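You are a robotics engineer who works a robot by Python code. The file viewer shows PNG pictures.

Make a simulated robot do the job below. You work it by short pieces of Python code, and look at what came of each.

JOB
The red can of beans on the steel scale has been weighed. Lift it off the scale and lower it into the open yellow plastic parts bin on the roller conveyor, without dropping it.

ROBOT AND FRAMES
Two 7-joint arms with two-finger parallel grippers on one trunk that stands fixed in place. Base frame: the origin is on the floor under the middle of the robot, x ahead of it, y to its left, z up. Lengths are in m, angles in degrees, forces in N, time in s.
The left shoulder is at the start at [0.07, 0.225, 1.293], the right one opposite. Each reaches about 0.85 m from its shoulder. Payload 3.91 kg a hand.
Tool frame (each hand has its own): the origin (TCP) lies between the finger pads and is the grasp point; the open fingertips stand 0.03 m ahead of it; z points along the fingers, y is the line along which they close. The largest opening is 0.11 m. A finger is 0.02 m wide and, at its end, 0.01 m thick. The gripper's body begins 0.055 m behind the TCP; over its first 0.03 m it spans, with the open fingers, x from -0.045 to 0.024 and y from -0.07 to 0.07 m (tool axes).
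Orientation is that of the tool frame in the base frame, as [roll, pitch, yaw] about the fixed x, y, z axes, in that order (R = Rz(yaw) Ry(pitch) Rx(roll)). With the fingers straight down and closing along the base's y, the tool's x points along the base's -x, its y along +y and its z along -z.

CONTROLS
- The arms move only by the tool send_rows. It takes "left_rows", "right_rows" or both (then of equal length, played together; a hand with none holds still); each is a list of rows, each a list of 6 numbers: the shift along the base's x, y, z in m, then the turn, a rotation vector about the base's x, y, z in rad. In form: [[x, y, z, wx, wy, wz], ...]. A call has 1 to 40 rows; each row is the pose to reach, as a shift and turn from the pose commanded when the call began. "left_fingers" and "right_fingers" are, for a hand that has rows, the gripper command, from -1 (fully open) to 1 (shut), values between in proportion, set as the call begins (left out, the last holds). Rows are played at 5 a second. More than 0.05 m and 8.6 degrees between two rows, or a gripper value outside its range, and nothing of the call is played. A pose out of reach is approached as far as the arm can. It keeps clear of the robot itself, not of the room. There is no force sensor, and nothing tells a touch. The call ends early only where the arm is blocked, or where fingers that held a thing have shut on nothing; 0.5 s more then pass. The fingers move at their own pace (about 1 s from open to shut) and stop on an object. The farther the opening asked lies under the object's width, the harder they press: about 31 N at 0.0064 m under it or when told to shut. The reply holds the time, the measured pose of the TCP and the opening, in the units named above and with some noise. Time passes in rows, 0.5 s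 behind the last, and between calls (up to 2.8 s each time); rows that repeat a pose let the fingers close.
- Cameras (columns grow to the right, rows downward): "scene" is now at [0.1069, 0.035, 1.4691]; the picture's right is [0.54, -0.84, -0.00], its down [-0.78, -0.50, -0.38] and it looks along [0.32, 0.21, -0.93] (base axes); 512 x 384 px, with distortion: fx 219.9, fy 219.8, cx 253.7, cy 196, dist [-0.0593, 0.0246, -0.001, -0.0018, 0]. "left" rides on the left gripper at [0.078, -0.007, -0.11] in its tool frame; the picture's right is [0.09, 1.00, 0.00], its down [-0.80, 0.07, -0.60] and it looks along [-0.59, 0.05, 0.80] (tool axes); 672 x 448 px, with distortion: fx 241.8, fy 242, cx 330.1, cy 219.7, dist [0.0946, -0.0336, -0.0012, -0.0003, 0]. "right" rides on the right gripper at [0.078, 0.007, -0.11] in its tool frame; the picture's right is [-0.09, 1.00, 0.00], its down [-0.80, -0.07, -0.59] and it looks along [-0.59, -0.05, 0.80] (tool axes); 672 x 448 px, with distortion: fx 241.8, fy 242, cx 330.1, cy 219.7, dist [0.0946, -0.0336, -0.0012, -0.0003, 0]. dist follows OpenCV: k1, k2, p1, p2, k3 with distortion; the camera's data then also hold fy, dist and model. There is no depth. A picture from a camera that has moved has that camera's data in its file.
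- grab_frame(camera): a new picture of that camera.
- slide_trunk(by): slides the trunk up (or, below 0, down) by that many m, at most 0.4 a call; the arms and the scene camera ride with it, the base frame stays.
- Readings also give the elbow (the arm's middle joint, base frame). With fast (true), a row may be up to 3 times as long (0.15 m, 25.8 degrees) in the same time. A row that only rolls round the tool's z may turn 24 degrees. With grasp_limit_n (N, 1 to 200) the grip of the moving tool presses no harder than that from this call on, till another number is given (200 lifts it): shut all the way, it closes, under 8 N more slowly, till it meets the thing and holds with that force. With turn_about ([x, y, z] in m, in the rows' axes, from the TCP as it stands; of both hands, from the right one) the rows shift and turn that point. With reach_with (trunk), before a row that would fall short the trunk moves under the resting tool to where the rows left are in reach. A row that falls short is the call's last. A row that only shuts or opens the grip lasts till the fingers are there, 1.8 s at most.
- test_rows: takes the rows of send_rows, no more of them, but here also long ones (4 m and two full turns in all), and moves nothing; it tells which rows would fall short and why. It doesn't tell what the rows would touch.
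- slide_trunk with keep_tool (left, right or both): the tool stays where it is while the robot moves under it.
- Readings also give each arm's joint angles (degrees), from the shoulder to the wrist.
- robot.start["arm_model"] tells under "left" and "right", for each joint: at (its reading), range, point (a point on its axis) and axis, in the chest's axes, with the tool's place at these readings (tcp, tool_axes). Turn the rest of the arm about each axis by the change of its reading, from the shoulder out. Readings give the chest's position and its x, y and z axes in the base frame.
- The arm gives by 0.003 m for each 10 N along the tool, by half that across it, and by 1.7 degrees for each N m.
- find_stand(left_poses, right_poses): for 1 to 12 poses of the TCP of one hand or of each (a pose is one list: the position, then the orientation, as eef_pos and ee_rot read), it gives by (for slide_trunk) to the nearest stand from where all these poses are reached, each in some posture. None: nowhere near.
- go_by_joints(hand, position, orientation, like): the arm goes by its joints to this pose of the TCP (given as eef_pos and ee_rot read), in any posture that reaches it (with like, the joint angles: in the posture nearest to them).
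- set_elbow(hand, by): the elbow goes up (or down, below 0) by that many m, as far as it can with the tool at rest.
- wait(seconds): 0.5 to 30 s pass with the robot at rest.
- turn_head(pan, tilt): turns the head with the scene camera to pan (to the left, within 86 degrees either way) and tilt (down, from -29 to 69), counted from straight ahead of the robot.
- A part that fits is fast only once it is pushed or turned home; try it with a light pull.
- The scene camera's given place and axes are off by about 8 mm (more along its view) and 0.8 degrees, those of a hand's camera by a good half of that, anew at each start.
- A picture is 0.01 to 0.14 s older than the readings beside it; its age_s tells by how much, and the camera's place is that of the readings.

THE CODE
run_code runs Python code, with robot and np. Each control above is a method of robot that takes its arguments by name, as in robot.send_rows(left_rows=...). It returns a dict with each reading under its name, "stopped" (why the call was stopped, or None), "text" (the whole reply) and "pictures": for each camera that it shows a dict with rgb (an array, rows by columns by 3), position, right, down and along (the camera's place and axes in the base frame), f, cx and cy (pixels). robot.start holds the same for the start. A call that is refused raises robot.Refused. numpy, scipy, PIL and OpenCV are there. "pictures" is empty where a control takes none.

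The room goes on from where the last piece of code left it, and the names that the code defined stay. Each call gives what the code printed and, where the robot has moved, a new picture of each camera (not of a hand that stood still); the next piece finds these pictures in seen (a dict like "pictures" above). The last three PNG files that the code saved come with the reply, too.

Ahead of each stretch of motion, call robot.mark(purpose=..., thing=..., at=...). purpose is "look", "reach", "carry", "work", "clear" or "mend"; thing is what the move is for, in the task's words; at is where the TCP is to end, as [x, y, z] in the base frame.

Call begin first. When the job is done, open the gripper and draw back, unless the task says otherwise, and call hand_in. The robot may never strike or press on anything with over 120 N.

Request:
begin()

```text
The code runs in /workdir/runs/start0.
clock: 0.0
left_eef_pos: [0.4807, 0.3613, 1.274]
left_ee_rot: [-180.0, -0.1, -180.0]
left_grip_width: 0.1098
left_joint angles: [-21.0, 145.5, 24.7, 88.2, -82.4, 50.5, 114.9]
left_elbow: [0.1765, 0.388, 1.5214]
right_eef_pos: [0.3733, -0.0409, 1.1795]
right_ee_rot: [-179.8, 0.0, 180.0]
right_grip_width: 0.1101
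right_joint angles: [143.3, 20.0, -115.4, 118.5, -60.8, 41.0, -172.0]
right_elbow: [0.2483, -0.3082, 1.5209]
trunk travel left (down, up): [-0.788, 0.152]
chest position: [0.0037, 0.0016, 1.2938]
chest axes: [[1.0, 0.0, -0.0036], [0.0, 1.0, -0.0011], [0.0036, 0.0011, 1.0]]
head pan, tilt: [32.9, 67.5]
at 0 s; pictures: scene, right, left
```

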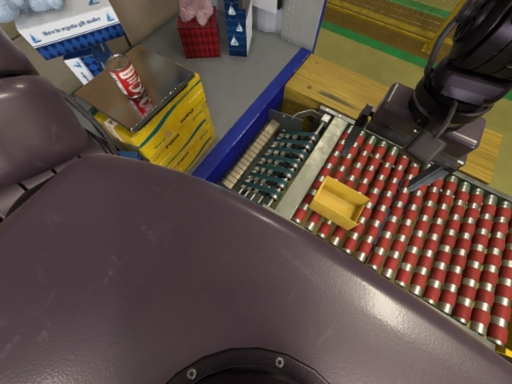

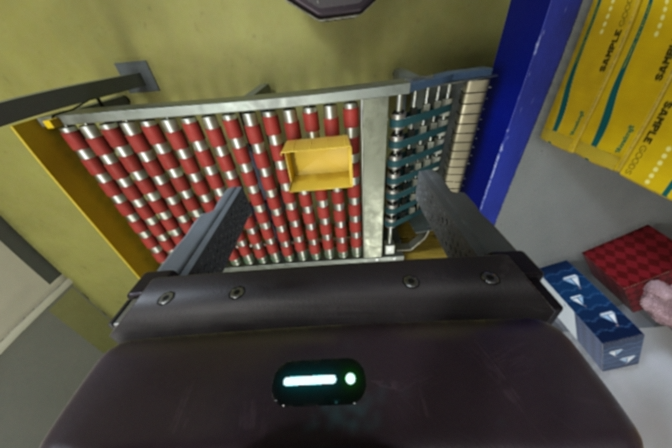

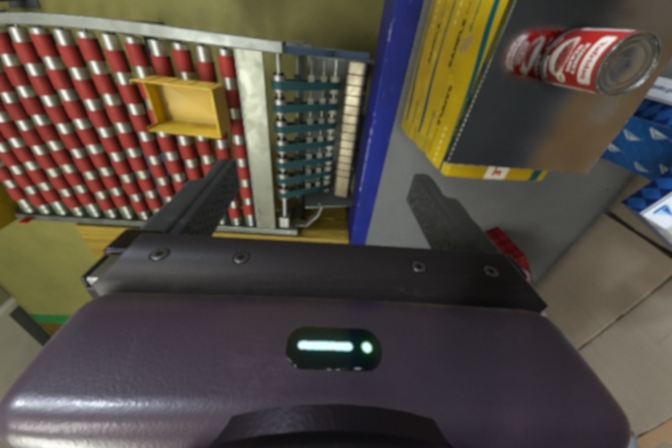

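```python
import cv2, json
from PIL import Image
S=robot.start
print({k:v for k,v in S.items() if k not in('pictures','text')})
P0=S['pictures']
for k,p in P0.items():
    print(k,{a:(b if a!='rgb' else b.shape) for a,b in p.items()})
def crop(p,x0,y0,x1,y1,s,name,step=10):
    im=np.array(p['rgb'])[y0:y1,x0:x1]
    im=cv2.resize(im,None,fx=s,fy=s,interpolation=cv2.INTER_CUBIC)
    im=np.ascontiguousarray(im)
    for x in range((x0//step+1)*step,x1,step):
        X=int((x-x0+0.5)*s); cv2.line(im,(X,0),(X,8),(0,255,0),1); cv2.putText(im,str(x),(X-12,20),cv2.FONT_HERSHEY_SIMPLEX,0.38,(0,255,0),1)
    for y in range((y0//step+1)*step,y1,step):
        Y=int((y-y0+0.5)*s); cv2.line(im,(0,Y),(8,Y),(0,255,0),1); cv2.putText(im,str(y),(10,Y+4),cv2.FONT_HERSHEY_SIMPLEX,0.38,(0,255,0),1)
    Image.fromarray(im).save(name)
crop(P0['scene'],60,20,220,170,6,'a.png')
crop(P0['left'],490,0,672,130,6,'b.png')
crop(P0['scene'],295,160,385,245,10,'c.png')
```

```text
{'stopped': None, 'clock': 0.0, 'left_eef_pos': [0.4807, 0.3613, 1.274], 'left_ee_rot': [-180.0, -0.1, -180.0], 'left_grip_width': 0.1098, 'left_joint angles': [-21.0, 145.5, 24.7, 88.2, -82.4, 50.5, 114.9], 'left_elbow': [0.1765, 0.388, 1.5214], 'right_eef_pos': [0.3733, -0.0409, 1.1795], 'right_ee_rot': [-179.8, 0.0, 180.0], 'right_grip_width': 0.1101, 'right_joint angles': [143.3, 20.0, -115.4, 118.5, -60.8, 41.0, -172.0], 'right_elbow': [0.2483, -0.3082, 1.5209], 'trunk travel left (down, up)': [-0.788, 0.152], 'chest position': [0.0037, 0.0016, 1.2938], 'chest axes': [[1.0, 0.0, -0.0036], [0.0, 1.0, -0.0011], [0.0036, 0.0011, 1.0]], 'head pan, tilt': [32.9, 67.5], 'arm_model': {'left': {'at': [-21.03, 145.48, 24.66, 88.22, -82.44, 50.45, 114.93], 'range': [[-66.0, 170.0], [-23.0, 147.0], [-147.0, 147.0], [2.0, 144.0],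 [-84.0, 84.0], [-115.0, 115.0], [-172.0, 172.0]], 'point': [[0.0653, 0.1536, 0.0006], [0.0653, 0.2236, 0.0007], [0.0917, 0.2745, 0.07], [0.1719, 0.3865, 0.2298], [0.4457, 0.3051, 0.223], [0.4703, 0.3576, 0.1755], [0.4707, 0.3577, 0.1205]], 'axis': [[0.0, -1.0, -0.0011], [0.9347, 0.0004, -0.3554], [-0.2928, -0.5659, -0.7707], [0.2069, 0.7494, -0.6289], [-0.2636, -0.5763, -0.7735], [-0.9067, 0.4217, -0.0051], [-0.0063, -0.0014, 1.0]], 'slides': [False, False, False, False, False, False, False], 'tcp': [0.4715, 0.3579, -0.0145], 'tool_axes': [[-1.0, 0.0001, -0.0063], [0.0001, 1.0, 0.0014], [0.0063, 0.0014, -1.0]]}, 'right': {'at': [143.35, 19.95, -115.38, 118.5, -60.81, 41.04, -171.97], 'range': [[-66.0, 170.0], [-23.0, 147.0], [-147.0, 147.0], [2.0, 144.0], [-84.0, 84.0], [-115.0, 115.0], [-172.0, 172.0]], 'point': [[0.0653, -0.1564, 0.0003], [0.0653, -0.2264, 0.0002], [0.1156, -0.2572, 0.0682], [0.2434, -0.3121, 0.2268], [0.3146, -0.0507, 0.1358], [0.3637, -0.0438, 0.0796], [0.3641, -0.0437, 0.0246]], 'axis': [[0.0, -1.0, -0.0011], [0.8044, 0.0007, -0.5941], [0.5584, -0.342, 0.7557], [-0.6399, 0.4022, 0.6548], [0.7427, 0.1046, 0.6614], [-0.1397, 0.9902, 0.0002], [0.0063, 0.0011, -1.0]], 'slides': [False, False, False, False, False, False, False], 'tcp': [0.3649, -0.0436, -0.1104], 'tool_axes': [[-1.0, -0.0001, -0.0063], [-0.0001, 1.0, 0.0011], [0.0063, 0.0011, -1.0]]}}}
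scene {'position': array([0.1069, 0.035 , 1.4691]), 'right': array([ 0.5437, -0.8393, -0.001 ]), 'down': array([-0.7768, -0.5028, -0.3792]), 'along': array([ 0.3178,  0.207 , -0.9253]), 'f': 219.9, 'cx': 253.7, 'cy': 196.0, 'fy': 219.8, 'dist': array([-0.0593,  0.0246, -0.001 , -0.0018,  0.    ]), 'model': 'radial', 'age_s': 0.046, 'rgb': (384, 512, 3)}
right {'position': array([ 0.2962, -0.0348,  1.2907]), 'right': array([ 8.790e-02,  9.961e-01, -6.000e-04]), 'down': array([ 0.8014, -0.0704,  0.5939]), 'along': array([ 0.5916, -0.0527, -0.8046]), 'f': 241.8, 'cx': 330.1, 'cy': 219.7, 'fy': 242.0, 'dist': array([ 0.0946, -0.0336, -0.0012, -0.0003,  0.    ]), 'model': 'radial', 'age_s': 0.023, 'rgb': (448, 672, 3)}
left {'position': array([0.4033, 0.3552, 1.3837]), 'right': array([-0.0874,  0.9961, -0.0011]), 'down': array([0.8002, 0.0708, 0.5956]), 'along': array([ 0.5934,  0.0512, -0.8033]), 'f': 241.8, 'cx': 330.1, 'cy': 219.7, 'fy': 242.0, 'dist': array([ 0.0946, -0.0336, -0.0012, -0.0003,  0.    ]), 'model': 'radial', 'age_s': 0.043, 'rgb': (448, 672, 3)}
at 0 s; pictures: a.png, b.png, c.png
```

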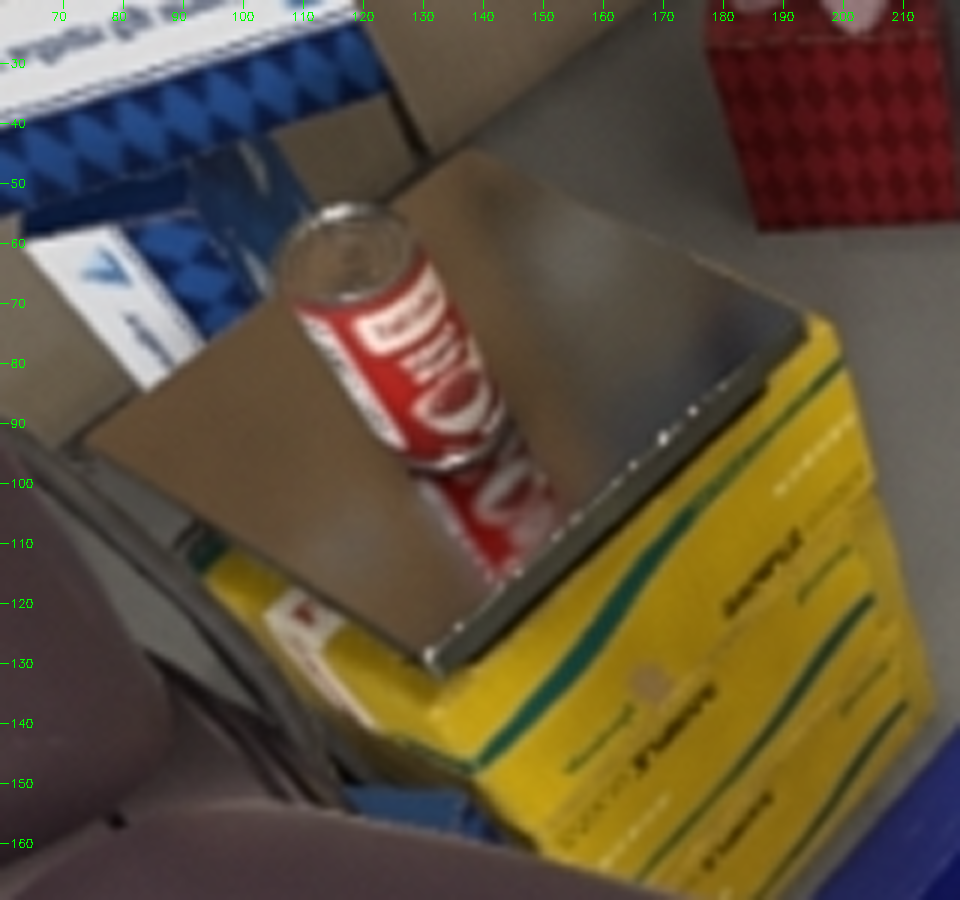

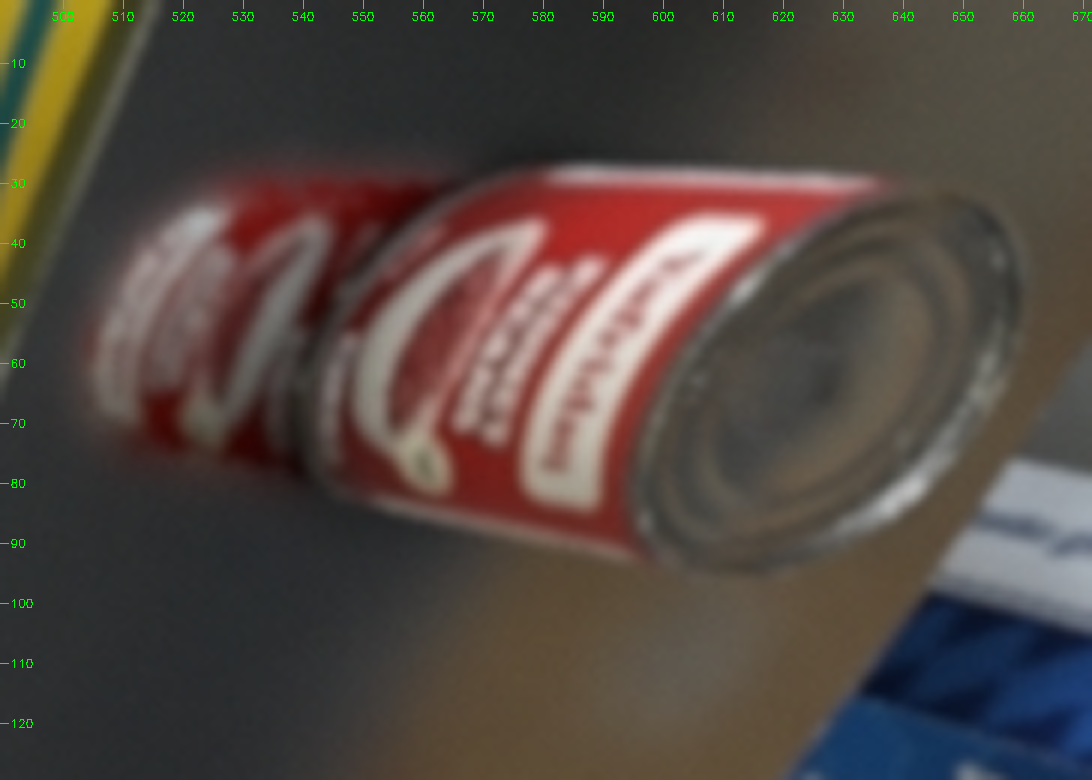

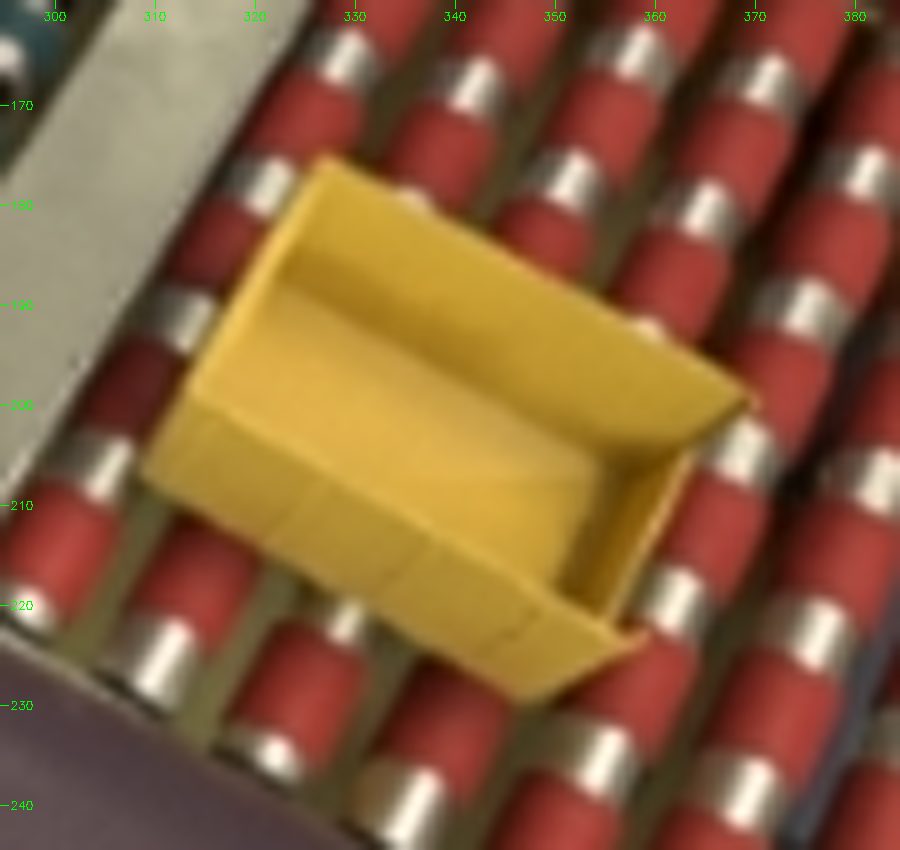

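```python
crop(P0['left'],120,60,240,150,8,'a.png')
crop(P0['right'],265,120,370,205,9,'b.png')
crop(P0['scene'],0,0,512,384,2,'c.png',step=40)
```

```text
at 0 s; pictures: a.png, b.png, c.png
```

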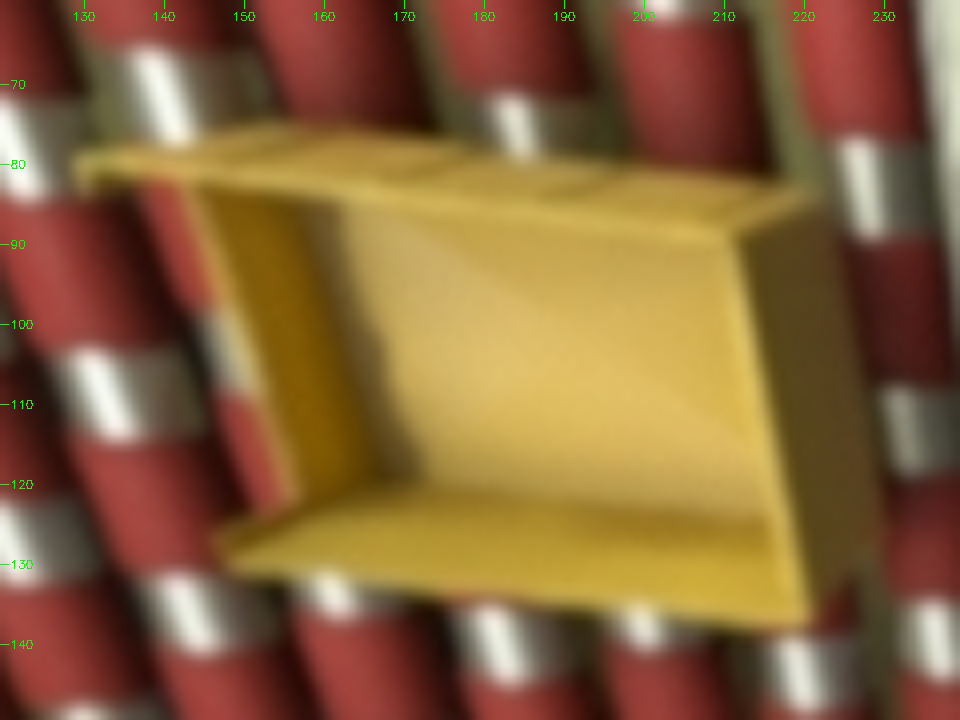

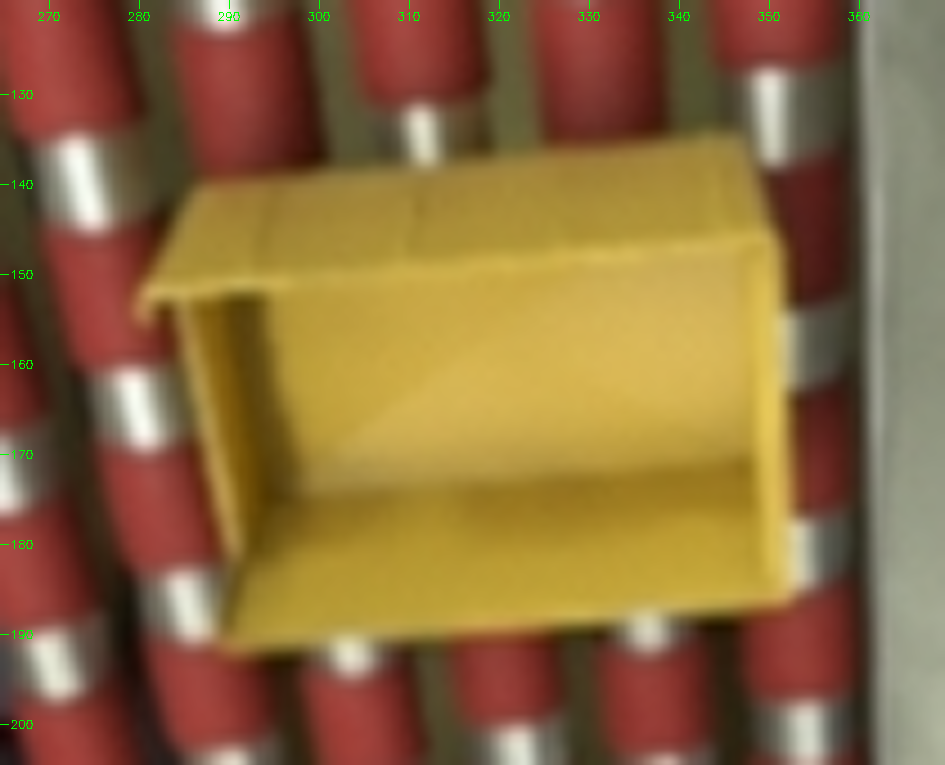

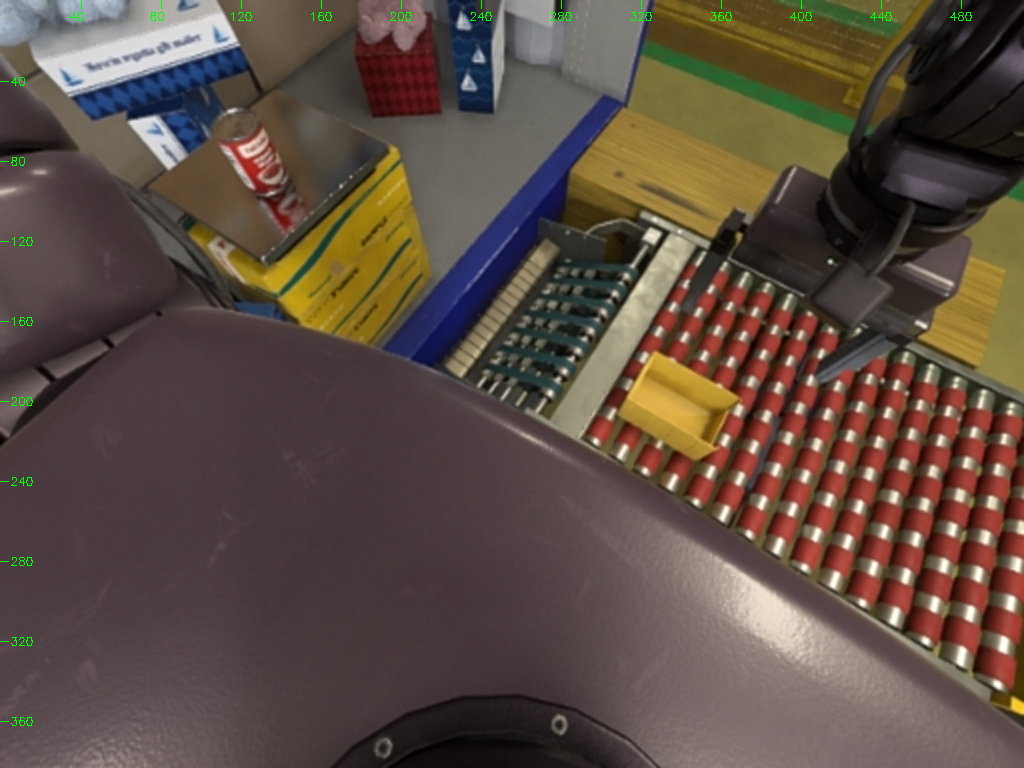

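```python
from scipy.spatial.transform import Rotation as Rot
from scipy.optimize import least_squares
np.set_printoptions(precision=4,suppress=True)
def KD(p): return np.array([[p['f'],0,p['cx']],[0,p.get('fy',p['f']),p['cy']],[0,0,1]]),np.array(p['dist'],float)
def RC(p): return np.array([p['right'],p['down'],p['along']]).T
def ray(p,u,v):
    K,D=KD(p)
    n=cv2.undistortPointsIter(np.array([[[u,v]]],float),K,D,None,None,(3,100,1e-9))[0,0]
    d=RC(p)@np.array([n[0],n[1],1]); return np.array(p['position']),d/np.linalg.norm(d)
def proj(p,X):
    K,D=KD(p); X=np.atleast_2d(X)
    c=(X-p['position'])@RC(p)
    return cv2.projectPoints(c.astype(float),np.zeros(3),np.zeros(3),K,D)[0][:,0]
def tri(*obs):
    A=np.zeros((3,3));b=np.zeros(3);rs=[]
    for p,u,v in obs:
        o,d=ray(p,u,v);M=np.eye(3)-np.outer(d,d);A+=M;b+=M@o;rs.append((o,M))
    X=np.linalg.solve(A,b)
    return X,np.array([np.linalg.norm(M@(X-o)) for o,M in rs])
def onz(p,u,v,z):
    o,d=ray(p,u,v);return o+d*(z-o[2])/d[2]
s,l,r=P0['scene'],P0['left'],P0['right']
print('lid',tri((s,117.5,61.5),(l,627,63)))
print('bin near +y top',tri((s,313,198.7),(l,211.5,89),(r,351,145.5)))
print('bin far +y top',tri((s,327,175),(l,220.5,137.5),(r,352.5,186.3)))
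print('bin far -y top',tri((s,369.5,199),(l,147.5,130),(r,289,192)))
print('bin near -y top',tri((s,358,224.5),(l,129.5,80),(r,280.5,152)))
print('bin near +y bottom',tri((s,308.5,207),(l,222,83.5),(r,347,134)))
print('bin near -y bottom',tri((s,347,230),(l,152,75),(r,286.5,140)))
print('lip far',tri((s,363.5,205),(l,156,122),(r,290.5,182)))
print('scale corner far -y',tri((s,194.5,72),(l,447,161)))
print('scale corner far +y',tri((s,138,44),(l,590,170)))
crop(l,380,0,672,300,3,'a.png',step=20)
crop(r,480,0,672,400,2,'b.png',step=20)
```

```text
lid (array([0.4043, 0.7131, 1.0263]), array([0.0025, 0.0025]))
bin near +y top (array([0.5706, 0.0067, 0.5284]), array([0.0029, 0.0021, 0.001 ]))
bin far +y top (array([0.7139, 0.0064, 0.5341]), array([0.0018, 0.0019, 0.0006]))
bin far -y top (array([ 0.7123, -0.2184,  0.5378]), array([0.0064, 0.004 , 0.0026]))
bin near -y top (array([ 0.571 , -0.2204,  0.532 ]), array([0.0052, 0.0048, 0.0017]))
bin near +y bottom (array([0.5705, 0.0009, 0.4184]), array([0.003 , 0.0032, 0.0009]))
bin near -y bottom (array([ 0.5689, -0.2152,  0.4247]), array([0.0064, 0.0057, 0.0014]))
lip far (array([ 0.7025, -0.2194,  0.4811]), array([0.0059, 0.0038, 0.0027]))
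scale corner far -y (array([0.5839, 0.6016, 0.9185]), array([0.0028, 0.0028]))
scale corner far +y (array([0.574 , 0.8611, 0.9381]), array([0.001, 0.001]))
at 0 s; pictures: a.png, b.png
```

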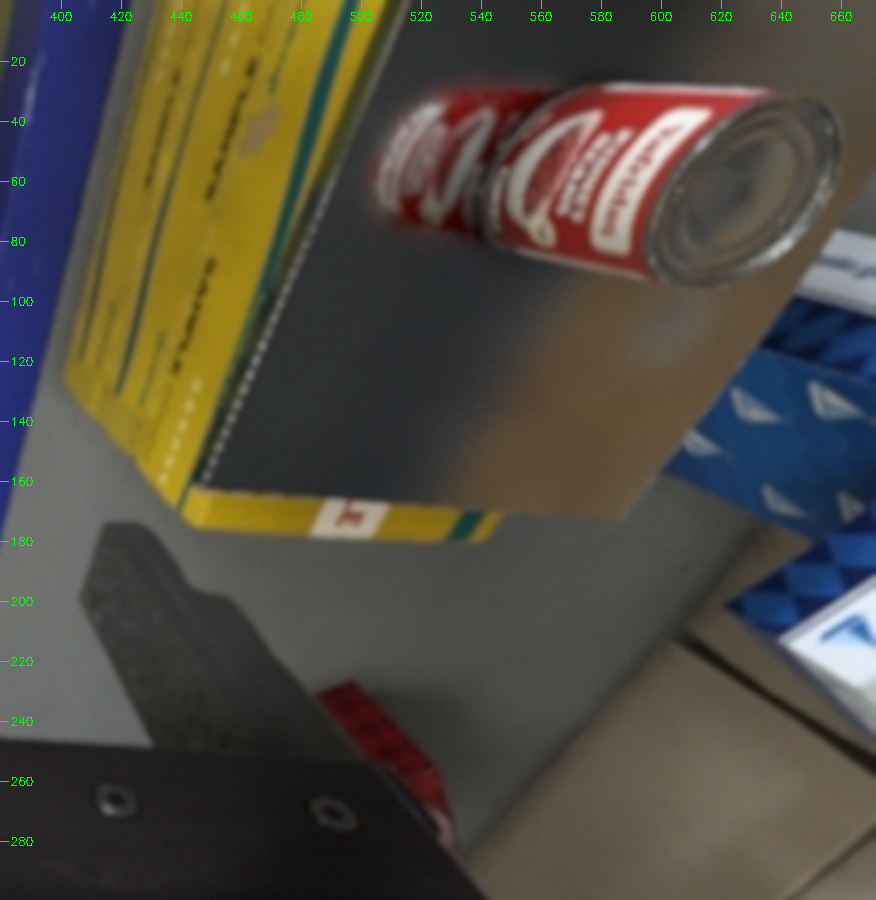

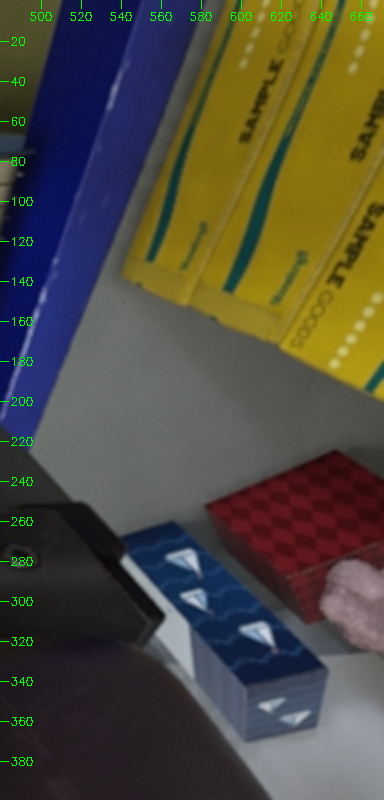

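```python
R0=Rot.from_euler('xyz',[180,0,180],degrees=True)
def ori(yaw,tilt): # fingers lean toward heading yaw by tilt
    return Rot.from_euler('z',yaw,degrees=True)*Rot.from_euler('y',-tilt,degrees=True)*R0
def pose(p,R): return list(map(float,p))+list(map(float,R.as_euler('xyz',degrees=True)))
print(ori(0,30).as_matrix())
for yaw,tilt in [(0,0),(-20,15),(-20,25),(-20,35),(0,30)]:
    print('place',yaw,tilt,robot.find_stand(left_poses=[pose([0.642,-0.10,0.505],ori(yaw,tilt)),pose([0.642,-0.10,0.68],ori(yaw,tilt))])['text'])
for yaw,tilt in [(0,0),(50,0),(50,25),(30,25),(70,25),(0,25)]:
    print('pick',yaw,tilt,robot.find_stand(left_poses=[pose([0.404,0.713,0.995],ori(yaw,tilt)),pose([0.404,0.713,1.08],ori(yaw,tilt))])['text'])
robot.mark(purpose='look',thing='red can of beans on the steel scale',at=S['left_eef_pos'])
o=robot.turn_head(pan=45,tilt=42)
print(o['text'])
```

```text
[[-0.866  0.     0.5  ]
 [ 0.     1.     0.   ]
 [-0.5    0.    -0.866]]
place 0 0 by: None
place -20 15 by: None
place -20 25 by: -0.5
place -20 35 by: -0.5
place 0 30 by: -0.5
pick 0 0 by: 0.0
pick 50 0 by: 0.0
pick 50 25 by: 0.0
pick 30 25 by: 0.0
pick 70 25 by: 0.0
pick 0 25 by: -0.1
clock: 1.3
left_eef_pos: [0.4806, 0.3615, 1.2741]
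left_ee_rot: [-179.9, -0.1, -180.0]
left_grip_width: 0.1098
left_joint angles: [-21.0, 145.5, 24.6, 88.1, -82.5, 50.5, 114.8]
left_elbow: [0.1765, 0.388, 1.5214]
right_eef_pos: [0.373, -0.0408, 1.1799]
right_ee_rot: [-179.8, -0.1, 180.0]
right_grip_width: 0.1101
right_joint angles: [143.4, 19.9, -115.3, 118.5, -60.9, 41.2, -172.0]
right_elbow: [0.2483, -0.3082, 1.5209]
trunk travel left (down, up): [-0.788, 0.152]
chest position: [0.0037, 0.0016, 1.2938]
chest axes: [[1.0, 0.0, -0.0036], [0.0, 1.0, -0.0011], [0.0036, 0.0011, 1.0]]
head pan, tilt: [45.1, 41.9]
at 1 s; pictures: scene
```

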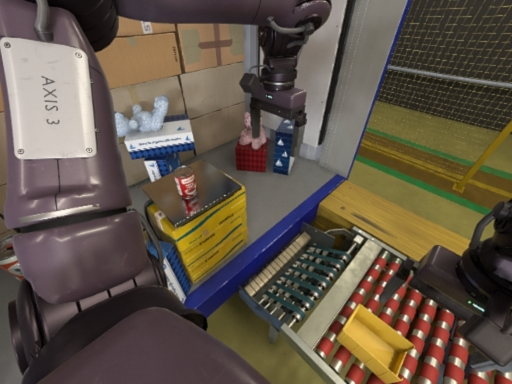

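```python
s2=seen['scene']
print({a:b for a,b in s2.items() if a!='rgb'})
crop(s2,0,0,512,384,2,'a.png',step=40)
crop(s2,110,90,260,240,6,'b.png')
crop(s2,165,155,210,210,16,'c.png',step=5)
```

```text
{'position': array([0.12  , 0.0664, 1.5038]), 'right': array([ 0.7083, -0.706 , -0.0018]), 'down': array([-0.4742, -0.4739, -0.742 ]), 'along': array([ 0.523 ,  0.5263, -0.6704]), 'f': 219.9, 'cx': 253.7, 'cy': 196.0, 'fy': 219.8, 'dist': array([-0.0593,  0.0246, -0.001 , -0.0018,  0.    ]), 'model': 'radial', 'age_s': 0.043}
at 1 s; pictures: a.png, b.png, c.png
```

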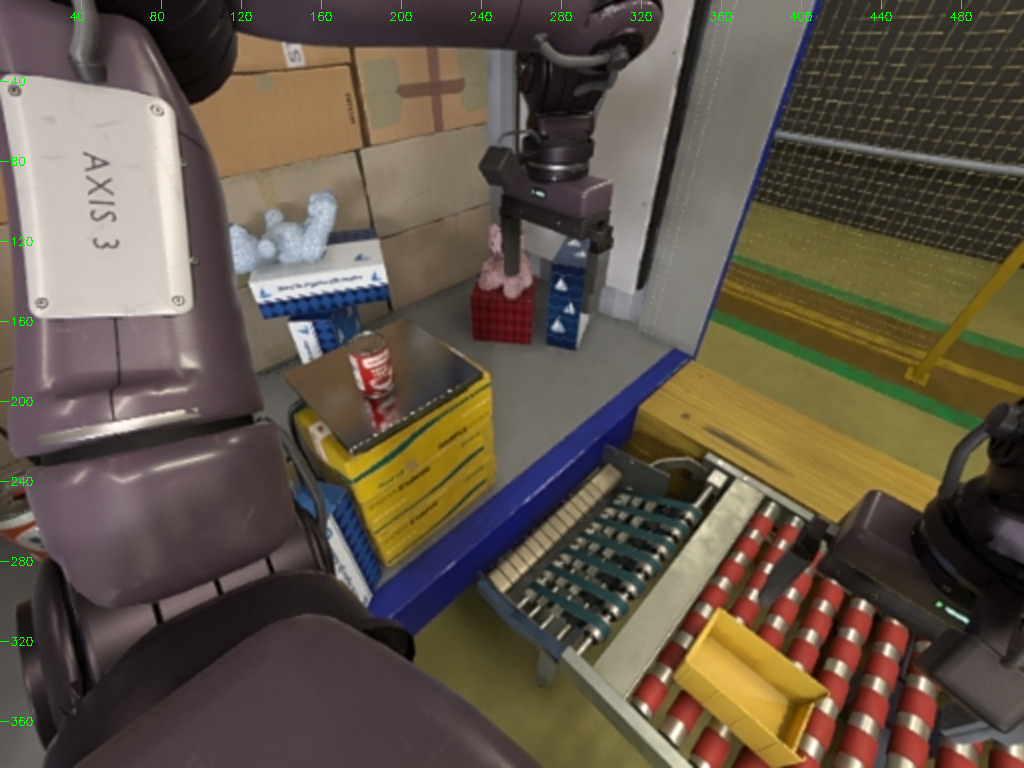

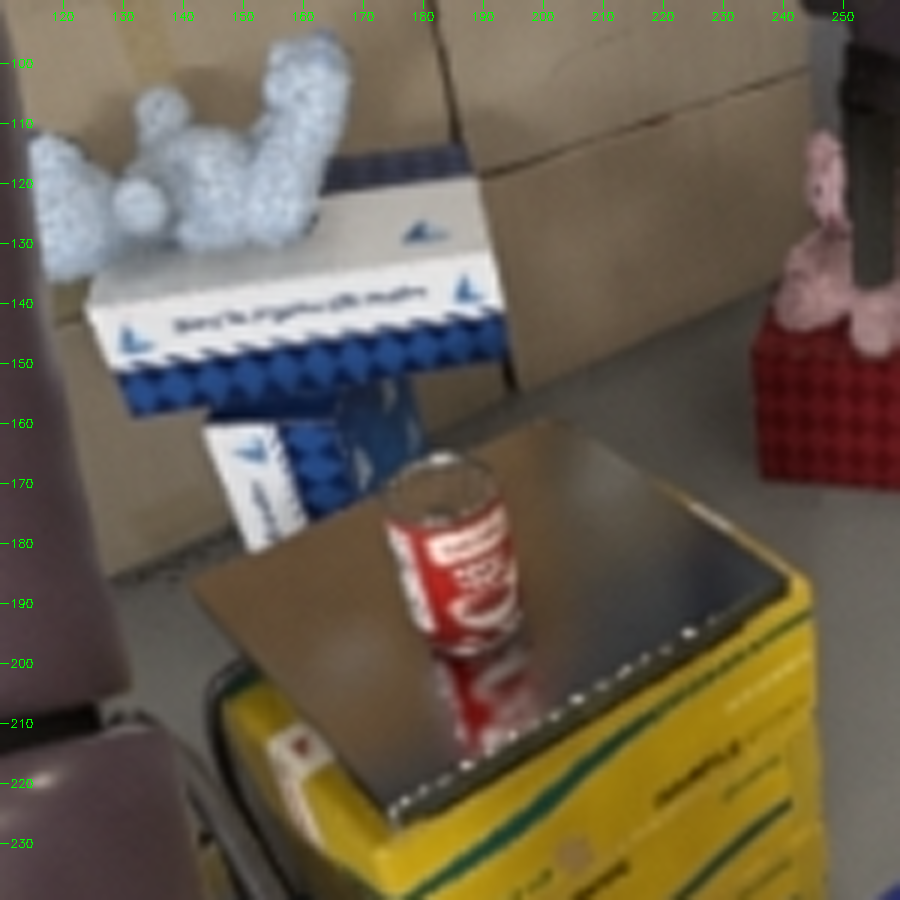

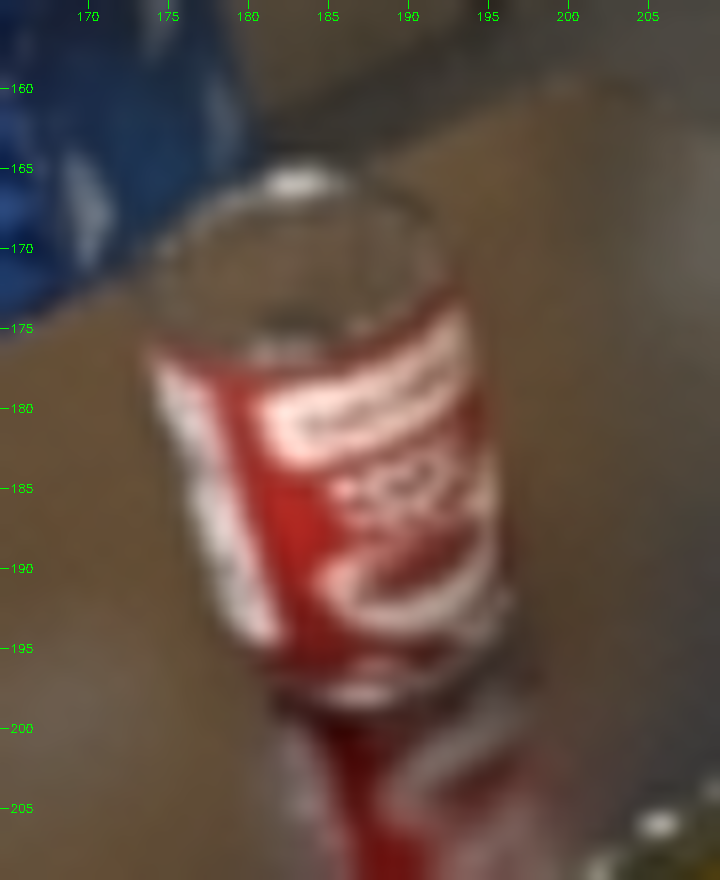

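```python
print('lid',tri((s,117.5,61.5),(l,627,63),(s2,182.8,171.3)))
for u,v in [(141,186),(175,225),(240.5,185),(201,159)]: print('scale',onz(s2,u,v,0.918))
print('gift box corner',tri((s2,194.5,149),(s,124.5,34.5),(l,622,201)))
print('conv near edge',onz(r,230,103,0.42),onz(r,50,120,0.42),'post foot',onz(r,135,78,0), 'yellow',onz(r,140,275,0.42))
# lid outline in left camera
pts=np.array([(640,530),(635,480),(660,400),(735,290),(830,215),(930,192),(1000,220),(1028,290),(1005,380),(930,485),(840,550),(750,577),(680,565)])/6+[490-.5,-.5]
for z in (1.02,1.026,1.035):
    Q=np.array([onz(l,u,v,z) for u,v in pts])
    f=least_squares(lambda a:np.hypot(Q[:,0]-a[0],Q[:,1]-a[1])-a[2],[.4,.7,.04]);print(z,f.x,np.abs(f.fun).max())
AM=S['arm_model']
def fk(side,q,o):
    m=AM[side];R=np.eye(3);t=np.zeros(3);pts=[]
    for i in range(7):
        p=np.array(m['point'][i]);a=np.array(m['axis'][i]);a/=np.linalg.norm(a)
        pts.append(R@p+t)
        Ri=Rot.from_rotvec(a*np.radians(q[i]-m['at'][i])).as_matrix()
        t=R@(p-Ri@p)+t;R=R@Ri
    C=np.array(o['chest axes']).T;c=np.array(o['chest position'])
    return C@(R@m['tcp']+t)+c, C@R@np.array(m['tool_axes']).T, np.array([C@p+c for p in pts])
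print(fk('left',o['left_joint angles'],o))
def ik(side,p,R,q0,o):
    rg=np.array(AM[side]['range']);q0=np.clip(q0,rg[:,0]+.01,rg[:,1]-.01)
    def e(q):
        P,M,_=fk(side,q,o)
        return np.r_[(P-p)*1000,np.degrees((Rot.from_matrix(M)*R.inv()).as_rotvec())*3,(q-q0)*0.02]
    f=least_squares(e,q0,bounds=(rg[:,0],rg[:,1]));return f.x,np.linalg.norm(f.fun[:6])
def cur(o,side): return np.array(o[side+'_eef_pos']),Rot.from_euler('xyz',o[side+'_ee_rot'],degrees=True)
def ease(n): 
    t=np.arange(1,n+1)/n;return t*t*(3-2*t)
def bez(P,t):
    P=[np.array(p,float) for p in P]
    while len(P)>1:P=[a*(1-t)+b*t for a,b in zip(P[:-1],P[1:])]
    return P[0]
def mkrows(p0,Ra,poses): return [list(map(float,np.r_[p-p0,(R*Ra.inv()).as_rotvec()])) for p,R in poses]
pL,RL=cur(o,'left')
for yaw in (30,45,55,70):
    Rg=ori(yaw,28);g=np.array([.404,.713,.996]);pre=g-Rg.as_matrix()[:,2]*0.12
    ps=[(bez([pL,pre-Rg.as_matrix()[:,2]*0.1,pre],t),ori(yaw*t,28*t)) for t in ease(14)]+[(g,Rg)]
    print(yaw,robot.test_rows(left_rows=mkrows(pL,RL,ps))['text'])
    q=np.array(o['left_joint angles'])
    for p,R in ps: q,e=ik('left',p,R,q,o)
    print(q,e,fk('left',q,o)[2][3])
```

```text
lid (array([0.4033, 0.7165, 1.0267]), array([0.0005, 0.0052, 0.0056]))
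scale [0.2837 0.9089 0.918 ]
scale [0.2761 0.6134 0.918 ]
scale [0.5865 0.6145 0.918 ]
scale [0.5855 0.9011 0.918 ]
gift box corner (array([0.6907, 1.1388, 0.8269]), array([0.0073, 0.002 , 0.0071]))
conv near edge [ 0.443  -0.3723  0.42  ] [ 0.4551 -0.9676  0.42  ] post foot [ 0.3902 -0.9156 -0.    ] yellow [ 1.2023 -1.0906  0.42  ]
1.02 [0.4071 0.72   0.0354] 0.0009152530034126569
1.026 [0.407  0.714  0.0349] 0.0009001542428800011
1.035 [0.407 0.705 0.034] 0.0008775058210017048
(array([0.4752, 0.36  , 1.2777]), array([[-1.    , -0.0004,  0.0032],
       [-0.0004,  1.    ,  0.    ],
       [-0.0032, -0.    , -1.    ]]), array([[0.069 , 0.1552, 1.294 ],
       [0.069 , 0.2252, 1.294 ],
       [0.0956, 0.2762, 1.3632],
       [0.1763, 0.3883, 1.5227],
       [0.4503, 0.3074, 1.5153],
       [0.4746, 0.36  , 1.4678],
       [0.4748, 0.36  , 1.4127]]))
30 every row is in reach
[ 37.4432  99.3581 -61.0096  77.2166 -41.4474   5.1624 106.5024] 0.004570601523633131 [0.0576 0.524  1.3249]
45 every row is in reach
[ 31.497   98.0916 -53.3357  78.8363 -46.0654  -3.7541 121.706 ] 0.0054643450109634825 [0.0655 0.5245 1.3227]
55 every row is in reach
[ 25.8307  96.0477 -45.2416  78.2752 -51.1559  -9.4413 131.1007] 0.00671753904916488 [0.0741 0.525  1.3158]
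70 every row is in reach
[ 16.0713  89.5715 -27.1908  74.3415 -62.4119 -20.0695 142.1225] 0.013674297833887922 [0.0893 0.5251 1.288 ]
at 1 s; pictures: scene
```

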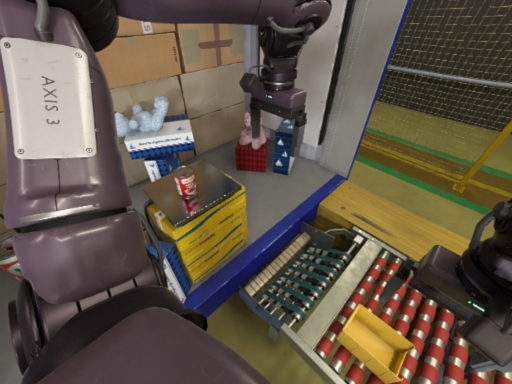

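```python
def arc(P,ts):
    u=np.linspace(0,1,400);X=np.array([bez(P,t) for t in u]);d=np.r_[0,np.cumsum(np.linalg.norm(np.diff(X,axis=0),axis=1))]
    return [bez(P,np.interp(t*d[-1],d,u)) for t in ts]
def steps(rows):
    a=np.vstack([np.zeros(6),rows]);d=np.diff(a,axis=0)
    return np.linalg.norm(d[:,:3],axis=1).max(),np.degrees(np.linalg.norm(d[:,3:],axis=1).max())
YAW,TILT=45,30
Rg=ori(YAW,TILT);zg=Rg.as_matrix()[:,2];g=np.array([.405,.714,.996]);pre=g-zg*0.115
ts=ease(14)
ps=list(zip(arc([pL,pre-zg*0.09,pre],ts),[ori(YAW*t,TILT*t) for t in ts]))
rows=mkrows(pL,RL,ps);print(steps(rows))
t=robot.test_rows(left_rows=rows)['text'];print(t)
if 'every row' in t:
    robot.mark(purpose='reach',thing='red can of beans',at=list(map(float,g)))
    o=robot.send_rows(left_rows=rows,left_fingers=-1);print(o['text'])
```

```text
(np.float64(0.04151517839939692), np.float64(5.755606358918304))
every row is in reach
clock: 5.1
left_eef_pos: [0.3637, 0.6711, 1.0955]
left_ee_rot: [179.8, 30.1, -134.9]
left_grip_width: 0.1098
left_joint angles: [32.6, 119.9, -52.6, 101.5, -46.4, 0.5, 134.1]
left_elbow: [0.0077, 0.4953, 1.4149]
right_eef_pos: [0.3733, -0.0412, 1.1794]
right_ee_rot: [-179.8, -0.1, 180.0]
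right_grip_width: 0.1101
right_joint angles: [143.2, 20.1, -115.7, 118.5, -60.8, 41.0, -172.3]
right_elbow: [0.2497, -0.3133, 1.5203]
left joints allow a turn about the tool's z of: [330.0, -40.0]
trunk travel left (down, up): [-0.788, 0.152]
chest position: [0.003, 0.0026, 1.2933]
chest axes: [[1.0, 0.0, -0.0026], [0.0, 1.0, -0.0022], [0.0026, 0.0022, 1.0]]
head pan, tilt: [45.1, 41.9]
at 5 s; pictures: scene, left
```

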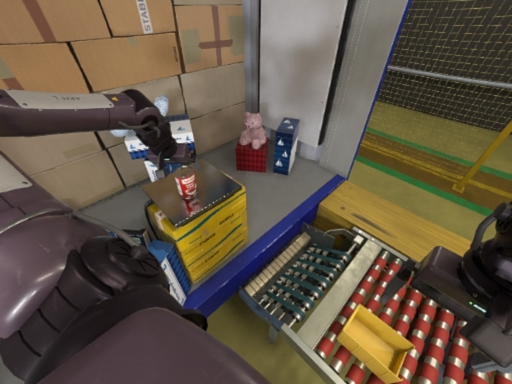

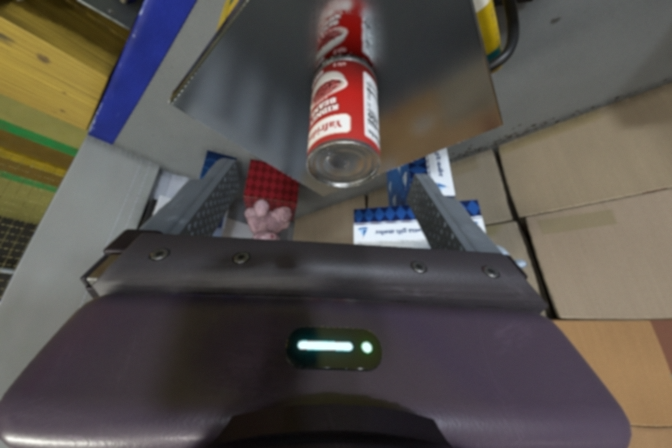

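```python
l2=seen['left']
crop(l2,290,40,400,200,6,'a.png')
print(proj(l2,[.405,.714,1.026]))
```

```text
[[332.1662 172.3594]]
at 5 s; pictures: a.png
```

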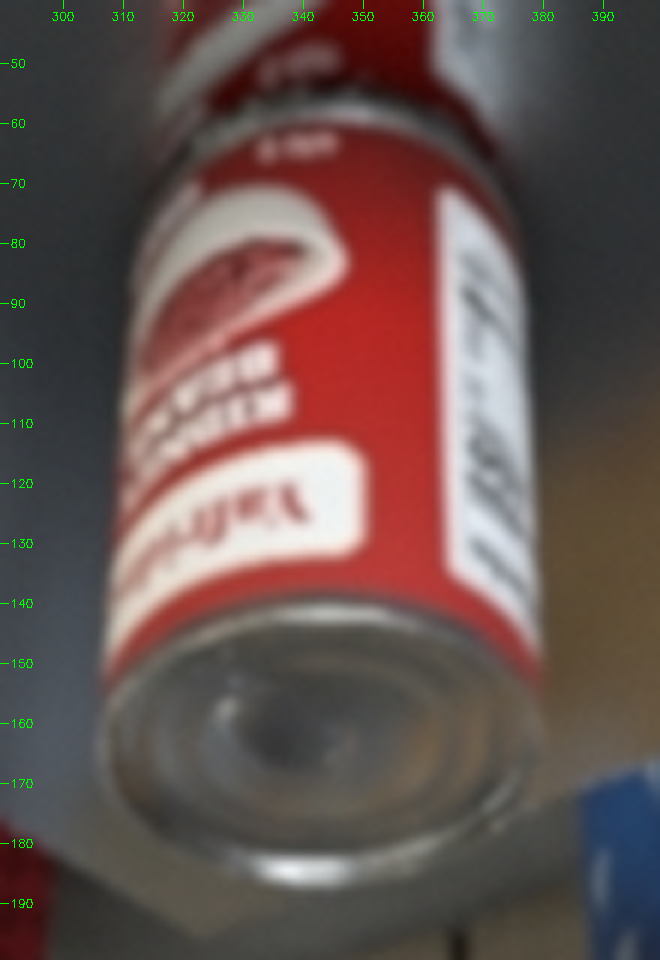

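```python
pts2=np.array([(97,735),(115,685),(180,635),(260,610),(330,604),(410,615),(490,655),(535,705),(545,750),(510,825),(420,870),(310,887),(210,866),(130,815)])/6+[290-.5,40-.5]
def res(a):
    out=[]
    for p,pp in((l,pts),(l2,pts2)):
        Q=np.array([onz(p,u,v,a[2]) for u,v in pp]);out+=list(np.hypot(Q[:,0]-a[0],Q[:,1]-a[1])-a[3])
    return out
f=least_squares(res,[.4,.71,1.02,.035]);print(f.x,np.abs(f.fun).max())
for z in (1.01,1.015,1.02,1.026,1.035):
    Q=np.array([onz(l2,u,v,z) for u,v in pts2])
    ff=least_squares(lambda a:np.hypot(Q[:,0]-a[0],Q[:,1]-a[1])-a[2],[.4,.7,.04]);print(z,ff.x,np.abs(ff.fun).max())
print(tri((s,117.5,61.5),(l,627,63),(s2,182.8,171.3),(l2,343,165)))
print('sc1',tri((s,194.5,72),(l,447,161),(l2,171,101),(s2,240.5,185)),tri((l,447,161),(l2,171,101)))
print('sc2',tri((s,138,44),(l,588,172),(l2,323.5,195.5),(s2,201,159)),tri((l,588,172),(l2,323.5,195.5)))
print('sc3',tri((s,73.5,92),(l2,501,124),(s2,141,186)))
pL,RL=cur(o,'left')
tips=np.array([[x,y,.03] for x in(-.007,.007) for y in(-.055,.055,-.065,.065)])
uv=proj(l2,pL+RL.apply(tips));print(uv)
im=dict(l2);im['rgb']=l2['rgb'].copy()
for u,v in uv: im['rgb'][int(round(v)),int(round(u))]=(0,255,0)
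crop(im,140,120,520,290,3,'a.png',step=20)
```

```text
[0.4072 0.7309 1.0095 0.0364] 0.0013634449425533185
1.01 [0.4068 0.7308 0.0363] 0.0011045213826388692
1.015 [0.4024 0.7254 0.035 ] 0.0010653249215851618
1.02 [0.3981 0.72   0.0337] 0.0010261302759617189
1.026 [0.3929 0.7135 0.0322] 0.0009790963767670677
1.035 [0.385  0.7037 0.0298] 0.0009085449345486614
(array([0.4043, 0.724 , 1.0191]), array([0.0039, 0.0049, 0.0065, 0.0059]))
sc1 (array([0.5907, 0.6151, 0.906 ]), array([0.0064, 0.0051, 0.005 , 0.0078])) (array([0.5904, 0.6159, 0.8988]), array([0.0015, 0.0015]))
sc2 (array([0.5884, 0.8955, 0.9132]), array([0.006 , 0.0037, 0.0058, 0.0079])) (array([0.591 , 0.8995, 0.9042]), array([0.0004, 0.0004]))
sc3 (array([0.2838, 0.893 , 0.9199]), array([0.0017, 0.0097, 0.0079]))
[[249.0935 191.9651]
 [413.9274 204.1748]
 [233.1544 190.6853]
 [428.7222 205.1788]
 [246.3441 172.1895]
 [420.4843 185.7704]
 [229.4502 170.6824]
 [436.1213 186.8153]]
at 5 s; pictures: a.png
```

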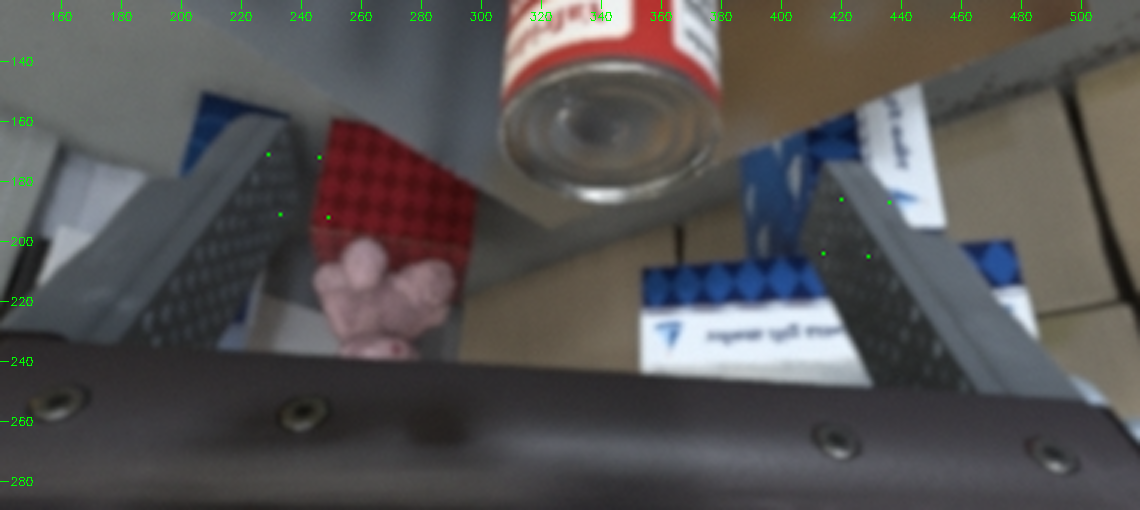

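```python
crop(l,205,145,265,205,10,'a.png',step=5)
crop(l,390,160,450,220,10,'b.png',step=5)
crop(r,200,150,470,240,4,'c.png',step=10)
```

```text
at 5 s; pictures: a.png, b.png, c.png
```

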